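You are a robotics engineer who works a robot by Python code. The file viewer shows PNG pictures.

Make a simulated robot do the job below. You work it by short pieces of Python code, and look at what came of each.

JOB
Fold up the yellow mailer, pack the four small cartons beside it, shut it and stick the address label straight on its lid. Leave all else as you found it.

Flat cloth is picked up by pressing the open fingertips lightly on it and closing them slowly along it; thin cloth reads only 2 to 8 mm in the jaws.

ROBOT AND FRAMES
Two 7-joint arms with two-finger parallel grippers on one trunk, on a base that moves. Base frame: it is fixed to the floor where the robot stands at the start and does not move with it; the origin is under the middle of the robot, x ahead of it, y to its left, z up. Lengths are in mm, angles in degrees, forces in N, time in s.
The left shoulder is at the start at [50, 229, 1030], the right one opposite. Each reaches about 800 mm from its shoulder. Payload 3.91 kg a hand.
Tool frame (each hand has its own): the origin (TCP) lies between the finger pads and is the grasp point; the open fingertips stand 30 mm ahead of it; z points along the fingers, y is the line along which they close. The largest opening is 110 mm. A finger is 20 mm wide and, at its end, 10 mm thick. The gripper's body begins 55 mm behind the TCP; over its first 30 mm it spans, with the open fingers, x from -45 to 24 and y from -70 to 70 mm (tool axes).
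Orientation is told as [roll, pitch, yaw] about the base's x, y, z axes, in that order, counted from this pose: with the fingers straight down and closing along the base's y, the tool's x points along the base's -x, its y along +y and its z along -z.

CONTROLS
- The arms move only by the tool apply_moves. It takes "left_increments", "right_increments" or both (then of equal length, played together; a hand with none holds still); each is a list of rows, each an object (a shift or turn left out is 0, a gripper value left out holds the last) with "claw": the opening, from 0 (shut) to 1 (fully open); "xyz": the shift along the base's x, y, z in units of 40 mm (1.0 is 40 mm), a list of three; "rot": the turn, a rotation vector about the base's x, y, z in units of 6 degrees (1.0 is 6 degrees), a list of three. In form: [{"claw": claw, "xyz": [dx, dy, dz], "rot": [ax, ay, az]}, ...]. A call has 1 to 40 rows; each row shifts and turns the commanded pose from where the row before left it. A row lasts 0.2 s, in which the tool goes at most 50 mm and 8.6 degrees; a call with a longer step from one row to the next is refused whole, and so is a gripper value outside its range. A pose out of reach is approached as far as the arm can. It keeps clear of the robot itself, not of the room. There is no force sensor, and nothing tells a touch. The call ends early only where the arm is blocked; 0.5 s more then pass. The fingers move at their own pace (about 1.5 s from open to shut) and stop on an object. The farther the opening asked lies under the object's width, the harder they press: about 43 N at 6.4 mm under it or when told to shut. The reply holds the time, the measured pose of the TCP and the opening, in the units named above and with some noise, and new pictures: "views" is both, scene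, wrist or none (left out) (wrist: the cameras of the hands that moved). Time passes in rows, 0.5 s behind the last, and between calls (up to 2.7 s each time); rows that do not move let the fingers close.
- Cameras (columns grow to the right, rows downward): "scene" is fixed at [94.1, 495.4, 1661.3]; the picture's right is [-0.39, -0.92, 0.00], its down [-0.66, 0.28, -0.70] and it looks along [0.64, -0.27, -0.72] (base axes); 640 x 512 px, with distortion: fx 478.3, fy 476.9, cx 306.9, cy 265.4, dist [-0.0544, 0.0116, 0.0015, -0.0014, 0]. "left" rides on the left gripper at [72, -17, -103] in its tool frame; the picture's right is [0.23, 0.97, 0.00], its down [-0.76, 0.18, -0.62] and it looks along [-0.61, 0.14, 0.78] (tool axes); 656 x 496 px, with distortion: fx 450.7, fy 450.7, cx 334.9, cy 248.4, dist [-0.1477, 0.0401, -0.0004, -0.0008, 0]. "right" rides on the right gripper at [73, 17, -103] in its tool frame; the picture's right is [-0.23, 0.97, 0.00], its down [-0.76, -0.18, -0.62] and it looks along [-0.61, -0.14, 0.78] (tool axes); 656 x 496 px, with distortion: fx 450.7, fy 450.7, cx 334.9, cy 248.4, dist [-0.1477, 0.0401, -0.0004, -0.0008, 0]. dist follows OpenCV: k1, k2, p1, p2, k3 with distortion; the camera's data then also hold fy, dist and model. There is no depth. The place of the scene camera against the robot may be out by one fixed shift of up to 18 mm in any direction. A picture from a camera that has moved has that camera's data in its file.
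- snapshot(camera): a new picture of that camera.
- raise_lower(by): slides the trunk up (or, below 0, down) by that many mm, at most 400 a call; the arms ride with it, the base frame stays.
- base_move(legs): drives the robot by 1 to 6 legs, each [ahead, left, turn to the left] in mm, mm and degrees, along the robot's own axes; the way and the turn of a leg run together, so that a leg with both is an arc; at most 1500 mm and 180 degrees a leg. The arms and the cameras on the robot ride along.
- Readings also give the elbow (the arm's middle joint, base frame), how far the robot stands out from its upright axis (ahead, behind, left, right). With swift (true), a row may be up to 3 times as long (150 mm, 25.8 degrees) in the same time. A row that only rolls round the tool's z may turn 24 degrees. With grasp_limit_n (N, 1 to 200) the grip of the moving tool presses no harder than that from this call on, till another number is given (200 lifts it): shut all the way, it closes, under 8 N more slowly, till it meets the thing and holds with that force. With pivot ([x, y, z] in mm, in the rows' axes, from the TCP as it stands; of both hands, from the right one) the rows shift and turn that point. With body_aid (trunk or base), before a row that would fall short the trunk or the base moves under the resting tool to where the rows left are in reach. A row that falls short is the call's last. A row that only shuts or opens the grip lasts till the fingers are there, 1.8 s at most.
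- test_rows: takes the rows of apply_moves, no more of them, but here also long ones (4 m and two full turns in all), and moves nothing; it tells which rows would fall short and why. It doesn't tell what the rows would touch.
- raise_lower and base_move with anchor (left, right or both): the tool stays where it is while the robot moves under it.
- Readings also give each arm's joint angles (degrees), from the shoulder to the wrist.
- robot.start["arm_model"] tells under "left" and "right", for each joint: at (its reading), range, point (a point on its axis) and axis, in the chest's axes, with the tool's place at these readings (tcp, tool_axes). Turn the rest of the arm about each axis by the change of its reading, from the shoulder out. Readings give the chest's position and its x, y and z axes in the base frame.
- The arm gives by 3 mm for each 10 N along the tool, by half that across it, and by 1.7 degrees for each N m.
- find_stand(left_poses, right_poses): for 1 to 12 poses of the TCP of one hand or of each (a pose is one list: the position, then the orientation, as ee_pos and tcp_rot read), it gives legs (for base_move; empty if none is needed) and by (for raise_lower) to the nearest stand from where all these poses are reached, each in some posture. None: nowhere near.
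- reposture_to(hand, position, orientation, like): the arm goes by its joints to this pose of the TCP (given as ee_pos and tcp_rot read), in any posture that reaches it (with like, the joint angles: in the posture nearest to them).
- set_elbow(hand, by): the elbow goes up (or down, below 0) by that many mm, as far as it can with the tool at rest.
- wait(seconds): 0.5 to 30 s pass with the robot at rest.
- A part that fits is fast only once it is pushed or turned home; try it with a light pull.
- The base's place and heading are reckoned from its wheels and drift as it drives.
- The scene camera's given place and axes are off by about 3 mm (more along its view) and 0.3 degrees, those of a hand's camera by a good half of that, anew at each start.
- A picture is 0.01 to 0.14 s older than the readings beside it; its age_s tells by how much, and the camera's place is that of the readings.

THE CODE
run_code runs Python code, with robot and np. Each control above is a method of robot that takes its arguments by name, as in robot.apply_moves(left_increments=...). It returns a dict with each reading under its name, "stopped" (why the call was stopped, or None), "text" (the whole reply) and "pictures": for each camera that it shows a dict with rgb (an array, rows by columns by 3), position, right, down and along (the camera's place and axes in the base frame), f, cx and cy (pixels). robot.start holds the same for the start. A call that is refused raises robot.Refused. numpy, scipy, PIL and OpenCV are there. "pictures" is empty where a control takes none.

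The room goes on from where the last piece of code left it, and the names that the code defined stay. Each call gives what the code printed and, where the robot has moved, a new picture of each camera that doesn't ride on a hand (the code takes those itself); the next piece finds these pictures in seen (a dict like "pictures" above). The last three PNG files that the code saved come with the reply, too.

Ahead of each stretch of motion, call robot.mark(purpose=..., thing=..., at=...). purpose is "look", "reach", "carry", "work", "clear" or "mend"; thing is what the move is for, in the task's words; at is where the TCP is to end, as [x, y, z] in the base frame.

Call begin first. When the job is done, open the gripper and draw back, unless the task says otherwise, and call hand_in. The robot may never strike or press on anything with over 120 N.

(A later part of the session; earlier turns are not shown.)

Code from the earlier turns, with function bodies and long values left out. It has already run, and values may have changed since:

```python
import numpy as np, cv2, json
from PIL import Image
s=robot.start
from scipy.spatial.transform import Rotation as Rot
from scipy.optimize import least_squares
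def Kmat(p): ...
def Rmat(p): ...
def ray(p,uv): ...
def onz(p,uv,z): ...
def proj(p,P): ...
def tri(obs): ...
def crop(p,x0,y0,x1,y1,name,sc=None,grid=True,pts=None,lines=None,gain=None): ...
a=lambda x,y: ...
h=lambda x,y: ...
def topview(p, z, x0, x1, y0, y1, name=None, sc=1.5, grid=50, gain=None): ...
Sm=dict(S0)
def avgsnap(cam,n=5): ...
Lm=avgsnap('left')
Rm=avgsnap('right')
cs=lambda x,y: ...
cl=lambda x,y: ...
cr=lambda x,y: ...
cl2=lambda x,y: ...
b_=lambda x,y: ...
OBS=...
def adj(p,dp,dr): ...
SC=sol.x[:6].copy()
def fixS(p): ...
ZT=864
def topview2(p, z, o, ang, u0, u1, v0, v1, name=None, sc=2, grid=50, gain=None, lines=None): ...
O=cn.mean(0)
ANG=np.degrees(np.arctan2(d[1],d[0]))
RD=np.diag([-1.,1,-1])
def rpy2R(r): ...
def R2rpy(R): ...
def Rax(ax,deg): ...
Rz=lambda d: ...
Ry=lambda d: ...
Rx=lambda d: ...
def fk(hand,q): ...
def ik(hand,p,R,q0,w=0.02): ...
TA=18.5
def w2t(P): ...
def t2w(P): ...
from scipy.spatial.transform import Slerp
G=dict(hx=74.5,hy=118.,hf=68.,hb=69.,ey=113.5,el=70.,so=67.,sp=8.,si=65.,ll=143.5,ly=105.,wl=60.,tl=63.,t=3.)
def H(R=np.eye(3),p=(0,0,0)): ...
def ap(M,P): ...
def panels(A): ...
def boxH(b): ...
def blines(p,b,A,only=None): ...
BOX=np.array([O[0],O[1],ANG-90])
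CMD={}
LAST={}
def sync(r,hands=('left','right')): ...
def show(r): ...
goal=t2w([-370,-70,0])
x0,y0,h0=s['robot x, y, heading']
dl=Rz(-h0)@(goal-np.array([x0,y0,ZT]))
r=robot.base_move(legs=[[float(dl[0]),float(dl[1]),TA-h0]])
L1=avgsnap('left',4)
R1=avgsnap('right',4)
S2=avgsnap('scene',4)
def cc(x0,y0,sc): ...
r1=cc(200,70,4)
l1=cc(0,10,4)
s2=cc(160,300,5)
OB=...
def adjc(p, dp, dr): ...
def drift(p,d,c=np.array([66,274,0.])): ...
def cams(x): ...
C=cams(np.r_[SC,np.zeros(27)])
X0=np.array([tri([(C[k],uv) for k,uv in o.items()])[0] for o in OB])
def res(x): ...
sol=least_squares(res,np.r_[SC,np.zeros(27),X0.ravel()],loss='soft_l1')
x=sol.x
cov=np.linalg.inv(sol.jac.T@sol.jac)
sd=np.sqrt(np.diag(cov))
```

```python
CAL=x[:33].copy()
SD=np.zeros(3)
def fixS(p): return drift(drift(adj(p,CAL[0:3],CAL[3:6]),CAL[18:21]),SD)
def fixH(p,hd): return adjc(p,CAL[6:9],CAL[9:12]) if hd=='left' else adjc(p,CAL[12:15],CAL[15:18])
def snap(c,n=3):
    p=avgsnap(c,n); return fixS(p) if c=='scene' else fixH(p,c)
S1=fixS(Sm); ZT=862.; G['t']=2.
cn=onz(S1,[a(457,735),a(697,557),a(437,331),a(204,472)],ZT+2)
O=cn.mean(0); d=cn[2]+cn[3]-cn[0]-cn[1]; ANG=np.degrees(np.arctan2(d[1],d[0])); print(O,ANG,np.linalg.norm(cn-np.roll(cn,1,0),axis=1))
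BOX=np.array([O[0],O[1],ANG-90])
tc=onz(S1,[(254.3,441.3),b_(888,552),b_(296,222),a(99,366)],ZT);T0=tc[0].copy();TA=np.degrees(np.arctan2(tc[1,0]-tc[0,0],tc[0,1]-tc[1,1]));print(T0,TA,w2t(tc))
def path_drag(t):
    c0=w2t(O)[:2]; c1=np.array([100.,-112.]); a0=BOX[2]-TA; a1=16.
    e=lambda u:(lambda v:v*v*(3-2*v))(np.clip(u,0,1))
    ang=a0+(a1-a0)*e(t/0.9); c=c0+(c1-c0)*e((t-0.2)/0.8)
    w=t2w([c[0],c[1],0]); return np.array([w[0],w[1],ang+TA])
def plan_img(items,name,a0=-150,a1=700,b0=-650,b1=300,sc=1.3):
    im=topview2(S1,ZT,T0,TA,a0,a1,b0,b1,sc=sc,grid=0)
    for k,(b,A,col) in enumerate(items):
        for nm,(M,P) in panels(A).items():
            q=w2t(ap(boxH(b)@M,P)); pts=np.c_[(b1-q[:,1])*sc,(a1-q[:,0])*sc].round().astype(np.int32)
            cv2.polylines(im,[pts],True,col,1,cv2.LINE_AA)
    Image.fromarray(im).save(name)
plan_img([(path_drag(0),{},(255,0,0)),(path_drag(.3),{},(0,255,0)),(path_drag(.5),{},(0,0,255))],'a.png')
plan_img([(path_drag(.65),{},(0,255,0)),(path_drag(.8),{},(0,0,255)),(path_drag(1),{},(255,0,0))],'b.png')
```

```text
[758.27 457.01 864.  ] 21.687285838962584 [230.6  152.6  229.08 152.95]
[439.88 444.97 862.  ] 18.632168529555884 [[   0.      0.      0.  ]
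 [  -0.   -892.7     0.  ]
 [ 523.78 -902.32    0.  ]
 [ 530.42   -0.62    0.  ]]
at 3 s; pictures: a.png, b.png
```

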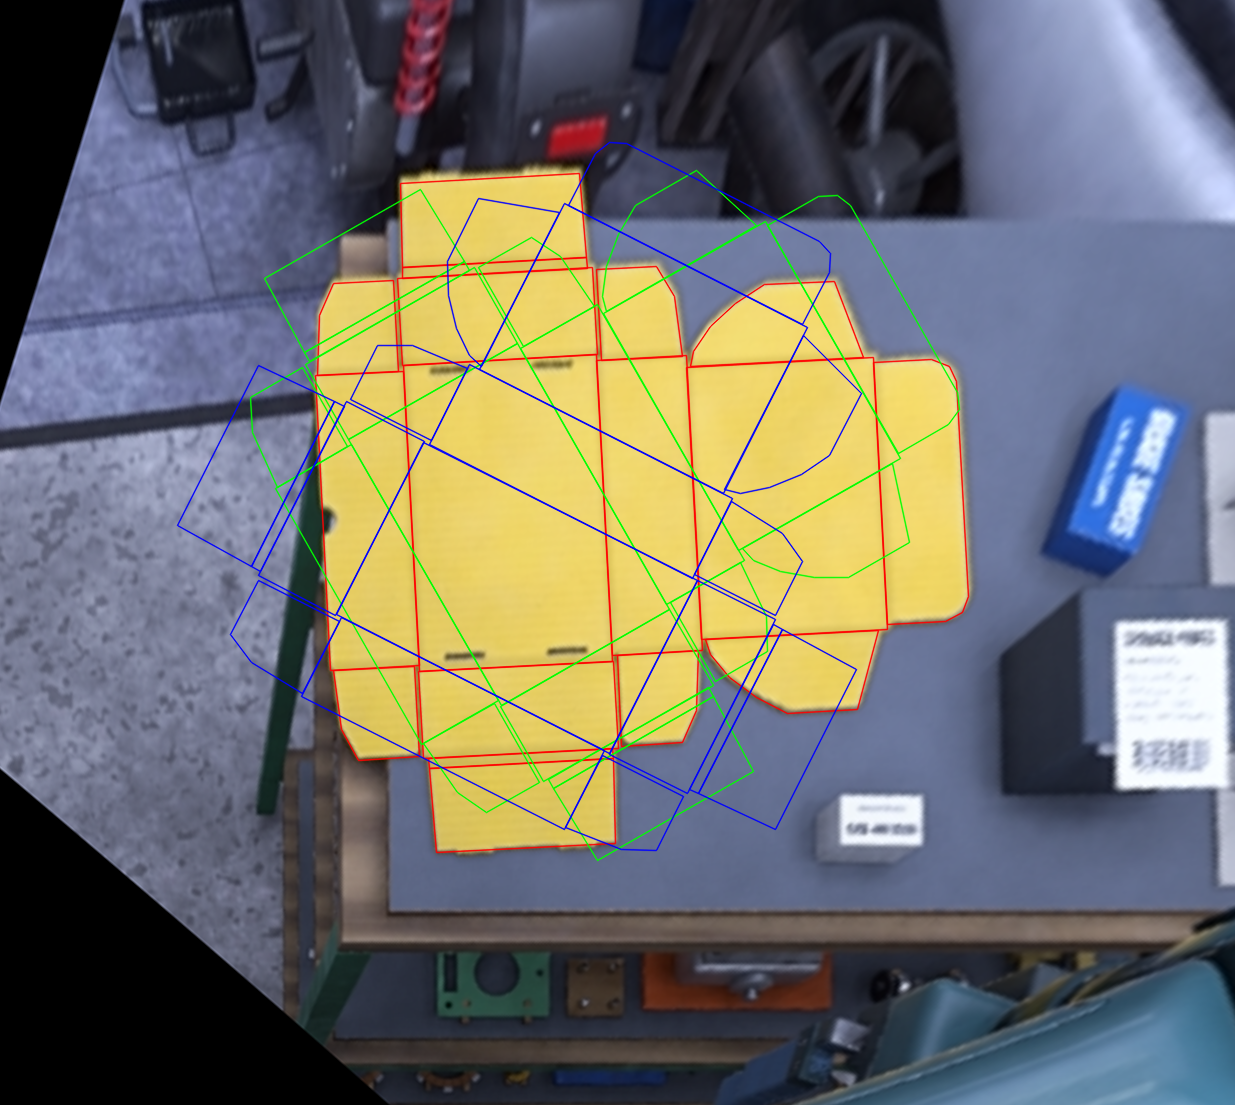

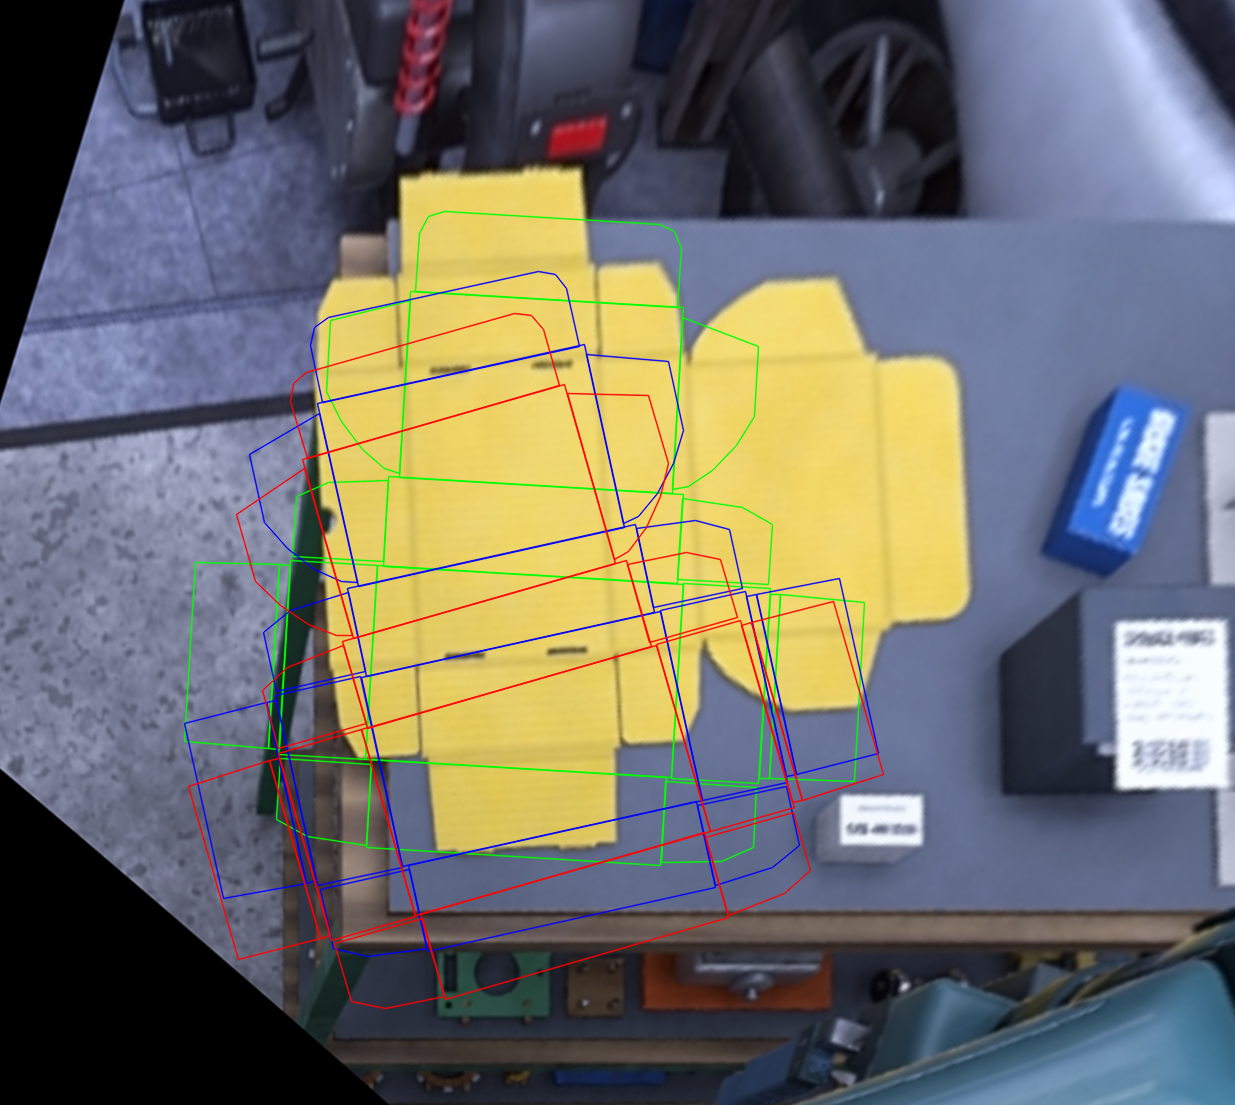

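```python
from scipy.interpolate import PchipInterpolator
def rang(Ra,Rb): return np.degrees(np.linalg.norm(Rot.from_matrix(Rb@Ra.T).as_rotvec()))
def dense(wps,smooth=True,m=24):
    P=np.array([w[0] for w in wps],float); Rs=Rot.from_matrix([w[1] for w in wps])
    d=[max(np.linalg.norm(P[i+1]-P[i])/40,rang(wps[i][1],wps[i+1][1])/8,1e-3) for i in range(len(P)-1)]
    t=np.r_[0,np.cumsum(d)]; tt=np.unique(np.concatenate([np.linspace(t[i],t[i+1],m) for i in range(len(d))]))
    PP=PchipInterpolator(t,P)(tt) if (smooth and len(P)>2) else np.array([np.interp(tt,t,P[:,k]) for k in range(3)]).T
    return PP,Slerp(t,Rs)(tt)
def path(hand,wps,v=36,w=7.5,n=None,smooth=True,start=None,ease=True):
    st=start if start is not None else CMD[hand]
    PP,RR=dense([tuple(st[:2])]+[tuple(x[:2]) for x in wps],smooth)
    ds=np.maximum(np.linalg.norm(np.diff(PP,axis=0),axis=1)/v,np.degrees((RR[1:]*RR[:-1].inv()).magnitude())/w)+1e-9
    S=np.r_[0,np.cumsum(ds)]
    N=n or max(1,int(np.ceil(S[-1]+(1 if ease and S[-1]>2 else 0)-1e-6)))
    wt=np.ones(N)
    if ease and N>3: wt[0]=.55;wt[-1]=.45
    ss=np.clip(np.cumsum(wt)/wt.sum()*S[-1],0,S[-1])
    Pn=np.array([np.interp(ss,S,PP[:,k]) for k in range(3)]).T; Rn=Slerp(S,RR)(ss).as_matrix()
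    return [[Pn[i],Rn[i],None] for i in range(N)]
def withclaw(ps,c,i=0):
    ps[i][2]=c; return ps
def hold(hand,n,claw=None,at=None):
    st=at if at is not None else CMD[hand]
    return withclaw([[st[0].copy(),st[1].copy(),None] for _ in range(n)],claw)
def torows(hand,ps,start=None):
    p,R=(start or CMD[hand])[:2]; out=[]
    for q in ps:
        row=dict(xyz=[float(v) for v in (q[0]-p)/40],rot=[float(v) for v in np.degrees(Rot.from_matrix(q[1]@R.T).as_rotvec())/6])
        if q[2] is not None: row['claw']=float(np.clip(q[2]/110,0,1))
        out.append(row); p,R=q[0],q[1]
    return out
def pad(L,Rr):
    n=max(len(L or []),len(Rr or []))
    f=lambda ps:None if not ps else list(ps)+[[ps[-1][0],ps[-1][1],None]]*(n-len(ps))
    return f(L),f(Rr),n
def test(left=None,right=None):
    L,Rr,n=pad(left,right); kw={}
    k=max(1,int(np.ceil(n/40)))
    idx=list(range(n-1,-1,-k))[::-1]
    if L: kw['left_increments']=torows('left',[L[i] for i in idx])
    if Rr: kw['right_increments']=torows('right',[Rr[i] for i in idx])
    r=robot.test_rows(**kw); print(n,'rows:',r['text'])
    return r
def move(left=None,right=None,quiet=False,**kw):
    L,Rr,n=pad(left,right)
    for i in range(0,n,40):
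        k=dict(kw)
        if L: k['left_increments']=torows('left',L[i:i+40])
        if Rr: k['right_increments']=torows('right',Rr[i:i+40])
        r=robot.apply_moves(**k)
        if L: CMD['left']=[L[i:i+40][-1][0].copy(),L[i:i+40][-1][1].copy()]
        if Rr: CMD['right']=[Rr[i:i+40][-1][0].copy(),Rr[i:i+40][-1][1].copy()]
        if r['stopped']:
            print(r['text']); break
    if not quiet: show(r)
    LAST.update(r)
    return r
def toolR(z,xh):
    z=np.array(z,float);z/=np.linalg.norm(z);x=np.array(xh,float);x-=z*(x@z);x/=np.linalg.norm(x)
    return np.c_[x,np.cross(z,x),z]
def bp(tip,R,b=None,off=(0,0,30)):
    # pose from a tool point 'off' placed at box point 'tip', R in box axes
    b=BOX if b is None else b; M=boxH(b); Rw=M[:3,:3]@R
    return [ap(M,tip)-Rw@np.array(off,float),Rw]
def path_drag(t):
    c0=w2t(O)[:2]; c1=np.array([108.,-100.]); a0=ANG-90-TA; a1=13.
    e=lambda u:(lambda v:v*v*(3-2*v))(np.clip(u,0,1))
    ang=a0+(a1-a0)*e(t/0.9); c=c0+(c1-c0)*e((t-0.2)/0.8)
    w=t2w([c[0],c[1],0]); return np.array([w[0],w[1],ang+TA])
def holder(b,tilt,z,Y=-95,X=0):
    R=Ry(-tilt)@RD   # tilt>0: fingers point toward the lid
    return bp([X,Y,z+9*abs(np.sin(np.radians(tilt)))],R,b)
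hov=holder(BOX,0,2+24)
p1=path('right',[hov])
drag=[holder(path_drag(t),30*np.clip((t-.4)/.6,0,1),0)+[None] for t in np.linspace(0,1,22)]
test(right=p1+drag)
print(hov[0],R2rpy(hov[1]),drag[-1][0],R2rpy(drag[-1][1]))
```

```text
35 rows: every row is in reach
[670.   421.91 918.  ] [  0.     0.   -68.31] [611.22 295.96 892.48] [ -0.   -30.    31.63]
at 3 s; pictures: scene
```

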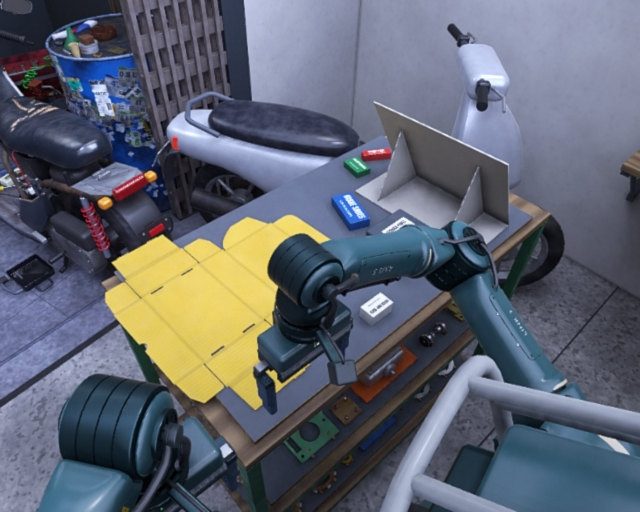

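```python
HY=-88
hov=holder(BOX,0,2+22,Y=HY)
p1=withclaw(path('right',[hov]),84)
rr=test(right=p1+path('right',[holder(BOX,0,-4,Y=HY)],start=hov))
robot.mark(purpose='reach',thing='yellow mailer',at=[float(v) for v in hov[0]])
r=move(right=p1)
R2=snap('right');S3=snap('scene')
crop(R2,0,0,656,360,'a.png',sc=2,lines=blines(R2,BOX,{}),gain=1.5)
crop(S3,90,180,370,460,'b.png',sc=4)
```

```text
14 rows: every row is in reach
t 6.0 stopped None
left [ 275.   557.6 1149.8] [ 0.   0.  18.3] w 109.6 err [0.  0.2 0. ] [0. 0. 0.] q [  -9.  138.   53.  107.  -32.  101. -128.] elb [  27.  707. 1266.]
right [676.4 423.4 915. ] [  0.    0.2 -68.3] w 83.8 err [-0.1  -1.09 -1.  ] [0.19 0.07 0.01] q [ 100.   -8. -104.   18.  -72.   94.  -67.] elb [ 449.  230. 1075.]
at 6 s; pictures: scene, a.png, b.png
```

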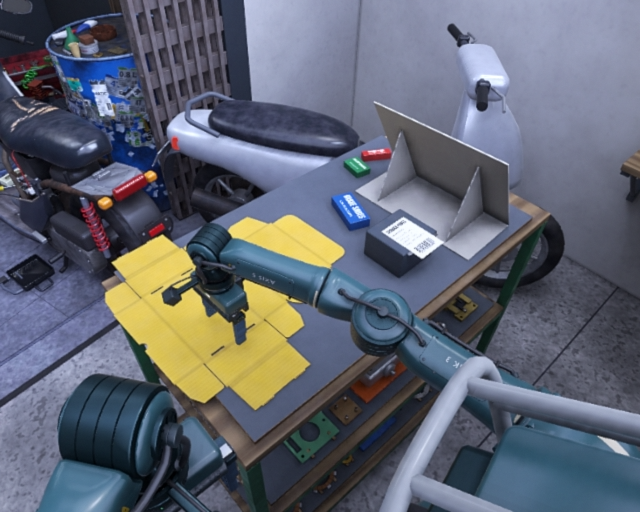

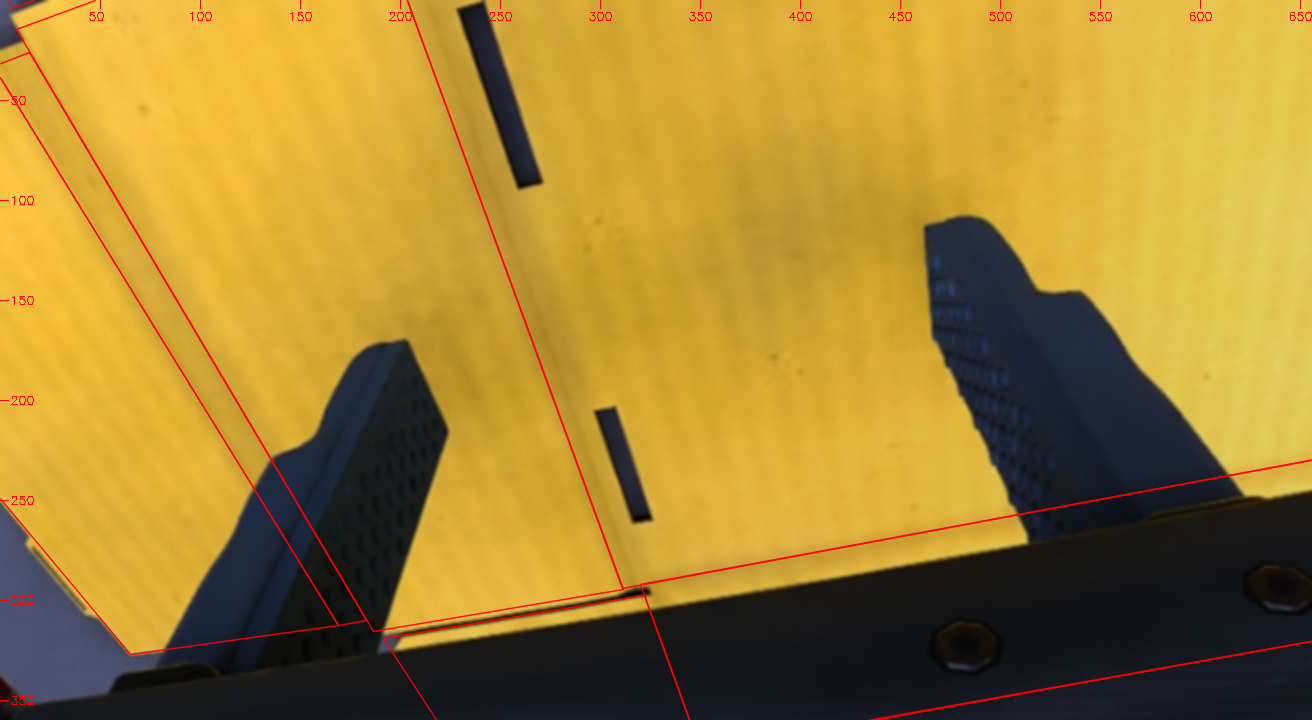

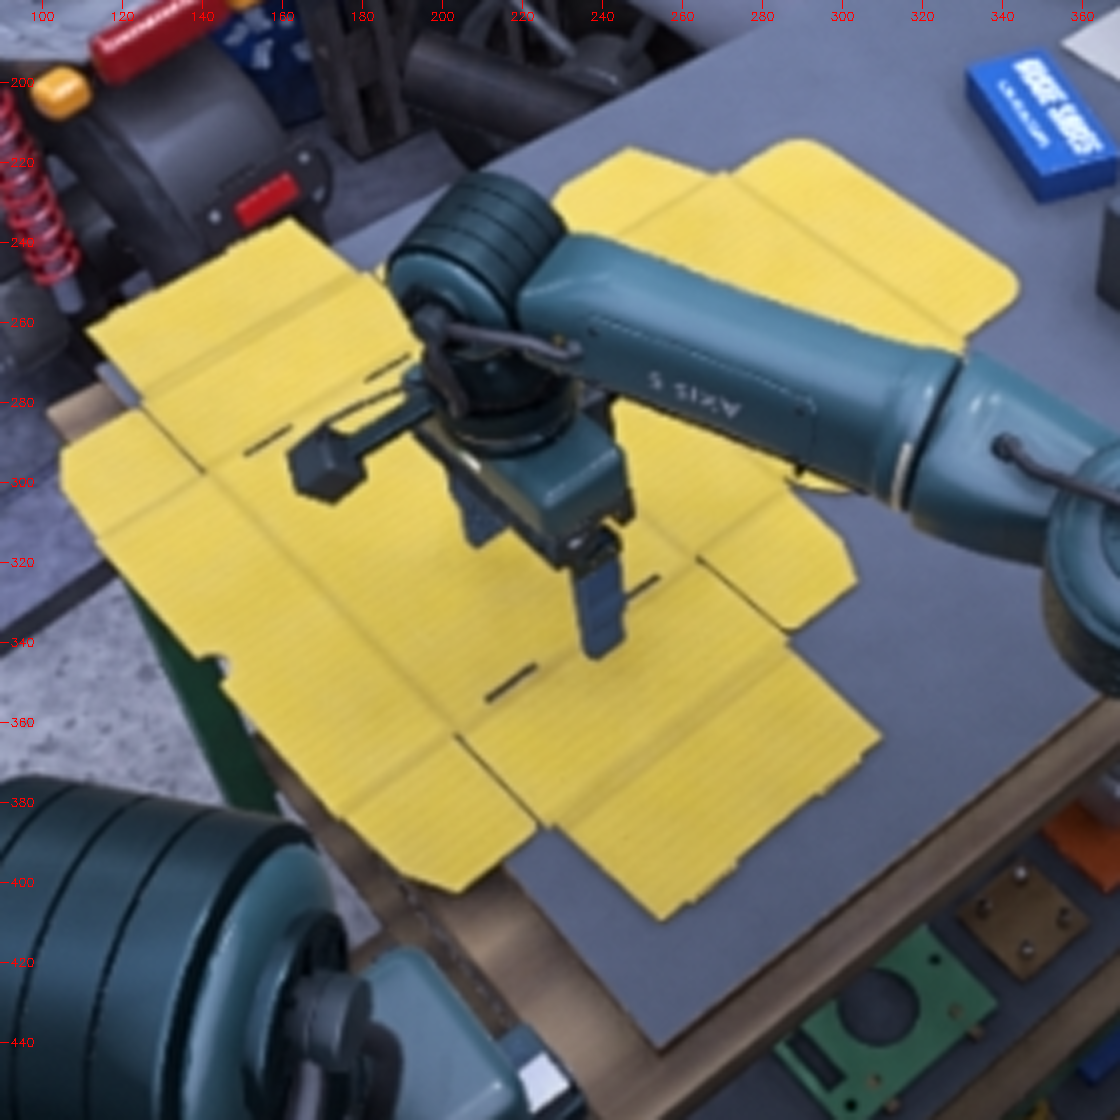

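```python
R1f=fixH(R1,'right')
for u2,u1,us in [(h(472,5),r1(844,848),s2(257,275)),(h(530,186),r1(727,872),s2(321,232)),(h(605,409),r1(551,911),s2(415,161)),(h(643,520),r1(440,935),s2(474,121))]:
    X,e=tri([(R2,u2),(R1f,u1),(S1,us)]); X2,e2=tri([(R2,u2),(R1f,u1)]); print(X,X2,np.round(e,1).tolist(),ap(np.linalg.inv(boxH(BOX)),X))
# finger corners in the tool frame
M=H(rpy2R(r['right_tcp_rot']),r['right_ee_pos'])
for P in [(10,42,30),(-10,42,30),(10,-42,30),(-10,-42,30)]: print(P,proj(R2,ap(M,P))[0]*2)
print(proj(S3,ap(M,[(10,-52,30),(-10,-52,30),(10,-42,30),(10,42,30),(10,52,30)])))
crop(S3,195,295,265,355,'a.png',sc=16,pts=proj(S3,ap(M,[(10,-52,30),(-10,-52,30),(10,-42,30),(10,42,30),(10,52,30),(-10,42,30)])))
```

```text
[637.48 468.31 863.24] [637.55 468.78 863.13] [[0.1, 2.7], [-0.1, -0.1], [-0.4, 0.2]] [ -55.14 -108.07    1.24]
[648.55 439.33 862.49] [648.76 439.7  862.91] [[-0.3, 0.9], [-0.2, -0.5], [-0.4, -0.2]] [ -24.12 -108.49    0.49]
[666.65 394.69 863.01] [666.72 395.07 863.29] [[-0.4, -0.0], [-0.5, -0.1], [-0.3, -0.0]] [  24.05 -108.17    1.01]
[678.01 365.94 862.54] [678.34 366.37 863.19] [[-0.9, -0.5], [-0.4, -0.6], [-0.3, -0.4]] [  54.96 -108.23    0.54]
(10, 42, 30) [912.59 238.65]
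(-10, 42, 30) [921.76 345.93]
(10, -42, 30) [418.58 346.36]
(-10, -42, 30) [460.75 439.16]
[[238.41 344.54]
 [246.48 338.58]
 [235.16 341.46]
 [209.14 316.85]
 [206.2  314.07]]
at 6 s; pictures: a.png
```

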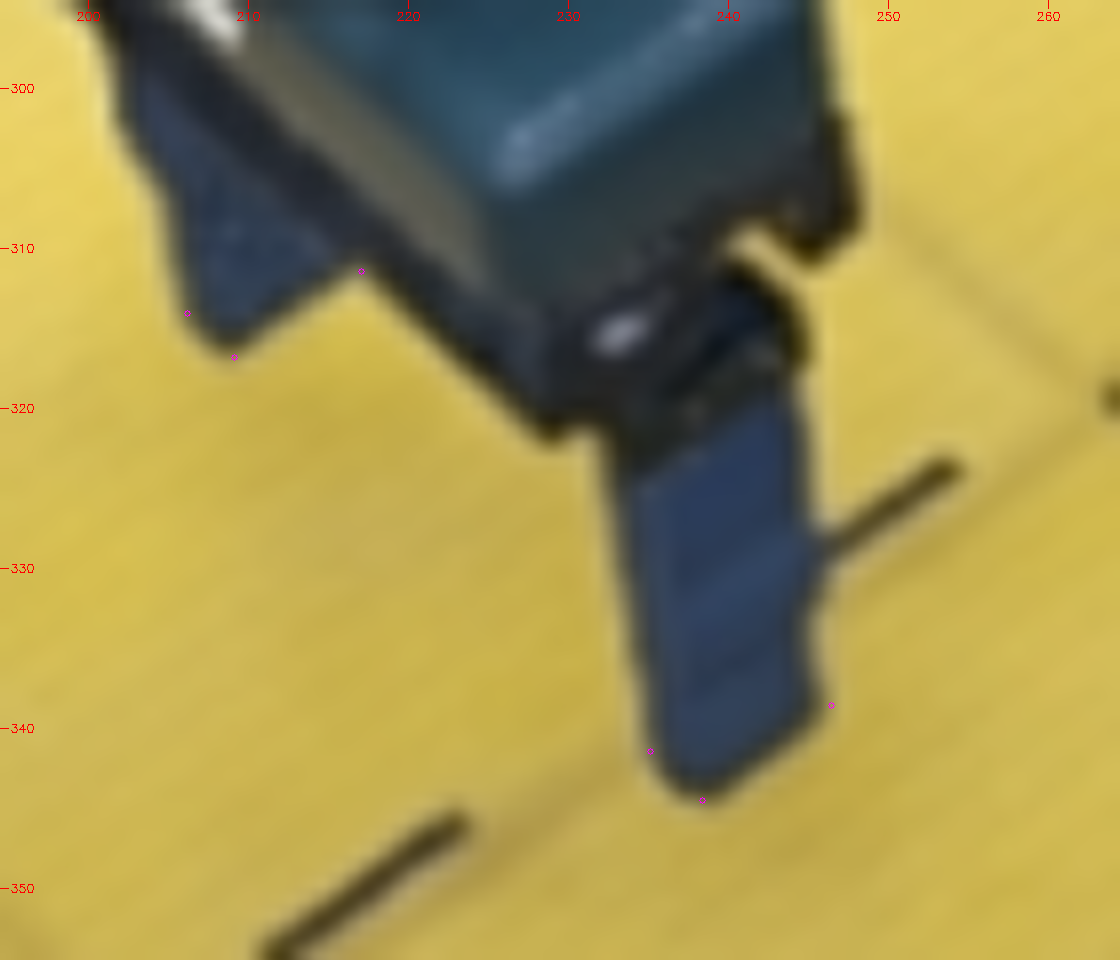

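```python
tg=holder(BOX,0,-2,Y=HY)
robot.mark(purpose='reach',thing='yellow mailer',at=[float(v) for v in tg[0]])
r=move(right=path('right',[tg],v=10,ease=False))
B1=path_drag(1)
def pusherB(th,Rr,Y,yaw,tilt,b,gap=0):
    # closed fingers behind the back wall/lid, pointing right, camera up
    t=np.radians(th); off=1+10*(abs(np.cos(t))+abs(np.sin(t)))+gap
    tip=[G['hx']+Rr*np.cos(t)+off*np.sin(t),Y,1+Rr*np.sin(t)-off*np.cos(t)]
    z=Rz(yaw)@Rx(tilt)@np.array([0,-1.,0])
    return bp(tip,toolR(z,[0,0,1]),b)
pre=pusherB(0,150,190,15,0,B1,gap=10)
mid=[pre[0]+[-60,30,120],Slerp([0,1],Rot.from_matrix([CMD['left'][1],pre[1]]))(0.65).as_matrix()]
pl=path('left',[mid,pre])
arc=[pusherB(0,150,95,15,0,B1,gap=8)+[None]]+[pusherB(th,np.interp(th,[0,30,80],[150,150,90]),90,np.interp(th,[0,60],[15,-15]),np.interp(th,[20,90],[0,20]),B1)+[None] for th in range(0,131,10)]
print(pre[0],R2rpy(pre[1]),pre[1][:,2],rang(CMD['left'][1],pre[1]))
test(left=pl+arc)
```

```text
t 6.9 stopped None
left [ 273.5  559.7 1150.7] [ 0.  -0.1 18.3] w 109.6 err [-1.5  2.3  0.9] [ 0.03 -0.09  0.  ] q [  -9.  138.   53.  107.  -32.  101. -128.] elb [  24.  708. 1269.]
right [676.5 424.1 895. ] [  0.2   0.2 -68.4] w 83.8 err [-0.   -0.39  5.  ] [ 0.26 -0.11 -0.09] q [  98.   -6. -105.   22.  -72.   92.  -66.] elb [ 453.  221. 1067.]
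solution.py:74: UserWarning: Gimbal lock detected. Setting third angle to zero since it is not possible to uniquely determine all angles.
[643.85 684.83 842.  ] [-136.63   90.      0.  ] [ 0.73 -0.69  0.  ] 137.50117892886993
36 rows: left hand would fall short: row 11, 12, 13, 14, 15, 16, 17, 18, 19, 20, 21, 22, 23, 24, 25, 26, 27, 28, 29, 30, 31, 32, 33, 34 (row 11: joint 1, 2 at its end (1 is at the shoulder); short by 8.0 mm and 2.0 degrees; another posture of the arm reaches the last pose; with body_aid the robot looks for a place from which the rows are in reach)
at 7 s; pictures: scene
```

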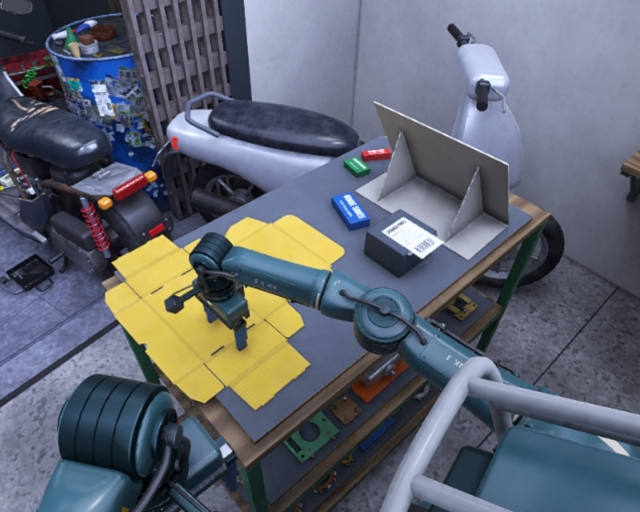

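```python
import warnings; warnings.filterwarnings('ignore')
ts=np.linspace(0,1,41)[1:]
wps=[holder(path_drag(t),30*np.clip((t-.45)/.55,0,1),-0.8,Y=HY) for t in ts]
pr=path('right',wps,v=22,w=6)
test(right=pr)
robot.mark(purpose='work',thing='yellow mailer',at=[float(v) for v in wps[-1][0]])
r=move(right=pr)
BOX=path_drag(1)
S4=snap('scene');R3=snap('right')
crop(S4,110,220,410,500,'a.png',sc=4,lines=blines(S4,BOX,{}))
crop(R3,0,0,656,360,'b.png',sc=2,lines=blines(R3,BOX,{}),gain=1.5)
```

```text
20 rows: every row is in reach
t 11.5 stopped None
left [ 273.9  559.8 1150.5] [ 0.   0.  18.3] w 109.6 err [-1.1  2.4  0.7] [0. 0. 0.] q [  -9.  138.   53.  108.  -32.  101. -128.] elb [  26.  711. 1265.]
right [608.9 301.7 894.9] [  0.  -30.9  31.6] w 83.9 err [ 1.35 -0.22  3.22] [ 0.47 -0.77 -0.03] q [ 107.   43. -106.  109. -106.   64. -122.] elb [ 464.  -41. 1098.]
Traceback (most recent call last):
  File "code17", line 12, in <module>
    crop(R3,0,0,656,360,'b.png',sc=2,lines=blines(R3,BOX,{}),gain=1.5)
    ~~~~^^^^^^^^^^^^^^^^^^^^^^^^^^^^^^^^^^^^^^^^^^^^^^^^^^^^^^^^^^^^^^
  File "code3", line 43, in crop
    for a,b in lines: cv2.line(c,f(a),f(b),(255,0,0),1,cv2.LINE_AA)
                      ~~~~~~~~^^^^^^^^^^^^^^^^^^^^^^^^^^^^^^^^^^^^^
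cv2.error: OpenCV(4.12.0) :-1: error: (-5:Bad argument) in function 'line'
> Overload resolution failed:
>  - Can't parse 'pt2'. Sequence item with index 0 has a wrong type
>  - Can't parse 'pt2'. Sequence item with index 0 has a wrong type
at 11 s; pictures: scene, a.png
```

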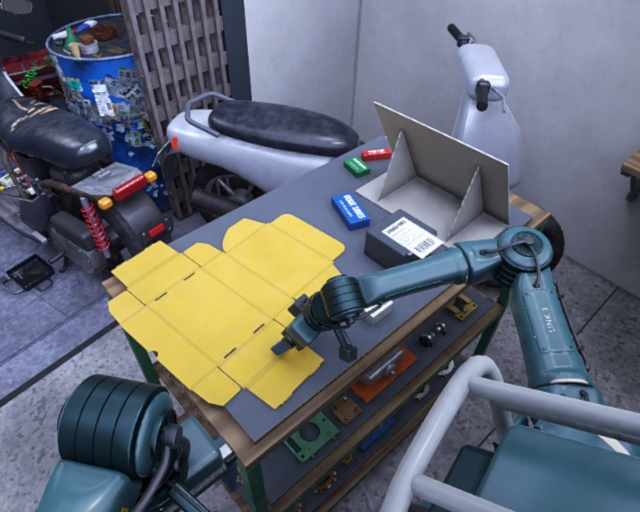

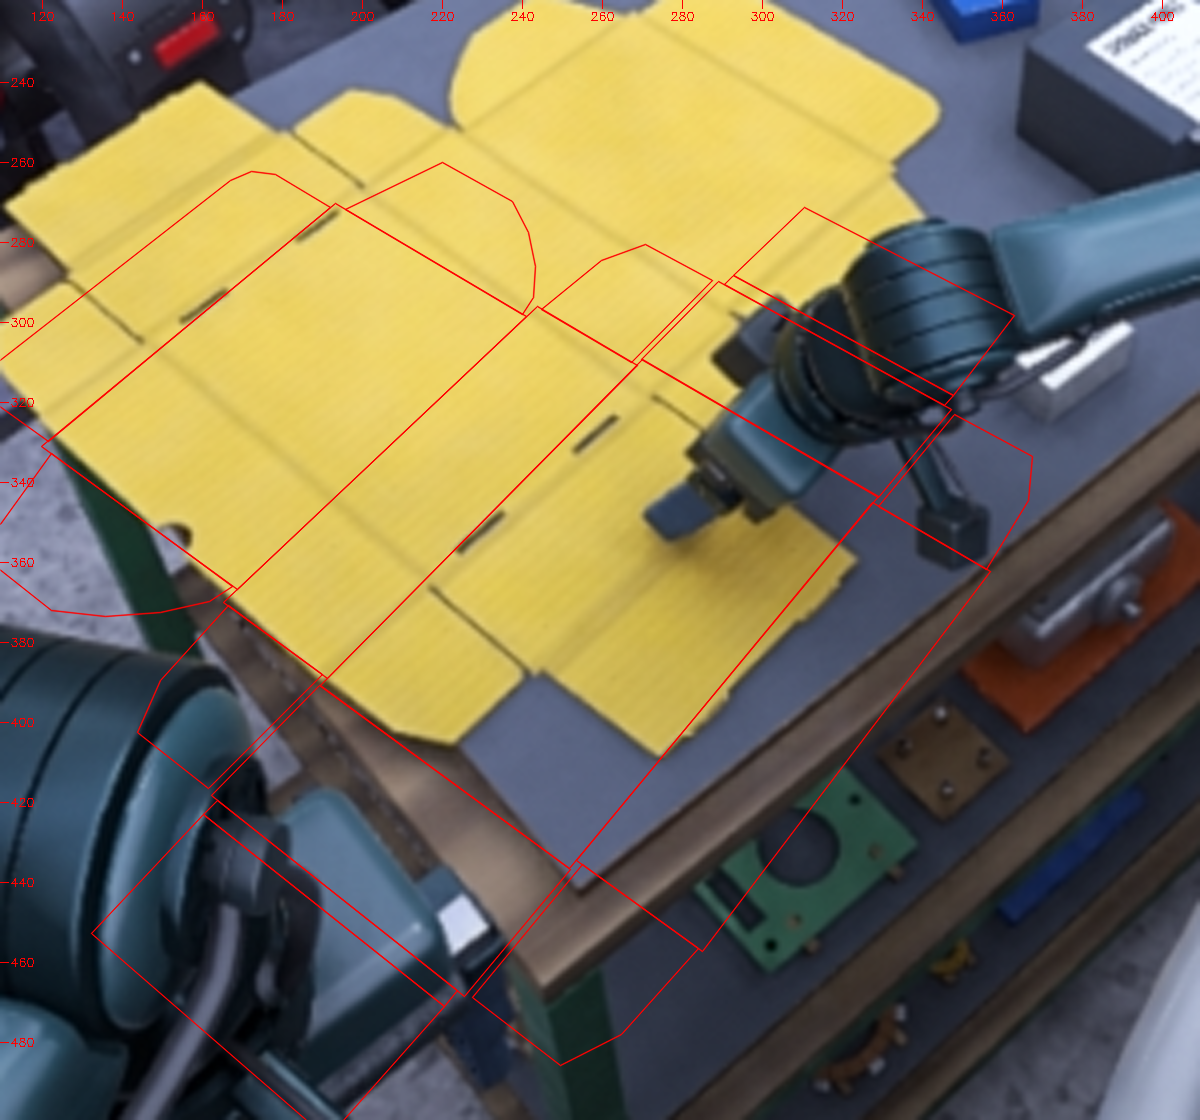

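```python
def blines(p,b,A,only=None):
    L=[];Rm_=Rmat(p);o=np.array(p['position'],float)
    for k,(M,P) in panels(A).items():
        if only and k not in only: continue
        W=ap(boxH(b)@M,P)
        for i in range(len(W)):
            Q=np.linspace(W[i],W[(i+1)%len(W)],13); c=(Q-o)@Rm_.T
            ok=(c[:,2]>20)&(np.hypot(c[:,0],c[:,1])<1.15*c[:,2]); uv=proj(p,Q)
            L+=[(uv[j],uv[j+1]) for j in range(12) if ok[j] and ok[j+1]]
    return L
ZT=862.5
def fit(obs,b,A,free,fb=True):
    # obs: (cam, uv, panel, local xy[,z])
    def unpack(x):
        bb=x[:3] if fb else b; AA=dict(A); AA.update(zip(free,x[3:])); return bb,AA
    def f(x):
        bb,AA=unpack(x);Pn=panels(AA);r=[]
        for cam,uv,pn,l in obs:
            l=list(l)+[0]*(3-len(l)); r+=list(proj(cam,ap(boxH(bb)@Pn[pn][0],l))[0]-np.array(uv))
        return np.r_[r,1e-3*(x-x0)]
    x0=np.r_[b,[A.get(k,0) for k in free]].astype(float)
    so=least_squares(f,x0); bb,AA=unpack(so.x)
    print('box',np.array(bb),{k:round(float(AA[k]),1) for k in free},'res',np.round(so.fun[:2*len(obs)],1))
    return np.array(bb),AA
c4=cc(110,220,4)
BOX0=np.array([O[0],O[1],ANG-90])
BOX,_=fit([(S4,c4(458,551),'base',(-55,-108.2,1)),(S4,c4(617,417),'base',(55,-108.2,1)),(S4,c4(181,321),'base',(-55,108.2,1)),(S4,c4(338,212),'base',(55,108.2,1)),
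 (S4,c4(660,757),'iR',(-69,-65,1)),(S4,c4(857,559),'iR',(69,-65,1)),(S4,c4(4,206),'iL',(-69,65,1)),(S4,c4(201,80),'iL',(69,65,1))],BOX0,{},[])
print(BOX0,w2t([BOX[0],BOX[1],ZT]),BOX[2]-TA)
topview2(R2,864.5,BOX0,BOX0[2],-90,100,-270,-40,'a.png',sc=5,grid=10,gain=2.5)
topview2(S4,864.5,T0,TA,-60,620,-520,120,'c.png',sc=1.8)
crop(R3,0,0,656,360,'b.png',sc=2,lines=blines(R3,BOX,{}),gain=1.5)
```

```text
box [742.97 445.49 -63.7 ] {} res [-0.7 -0.2 -0.5 -1.   0.4  0.8  0.9 -0.1 -0.   0.3  0.3 -0.  -0.1 -0.1 -0.2  0.2]
[758.27 457.01 -68.31] [287.37 -96.34   0.5 ] -82.32742052243951
at 11 s; pictures: a.png, c.png, b.png
```

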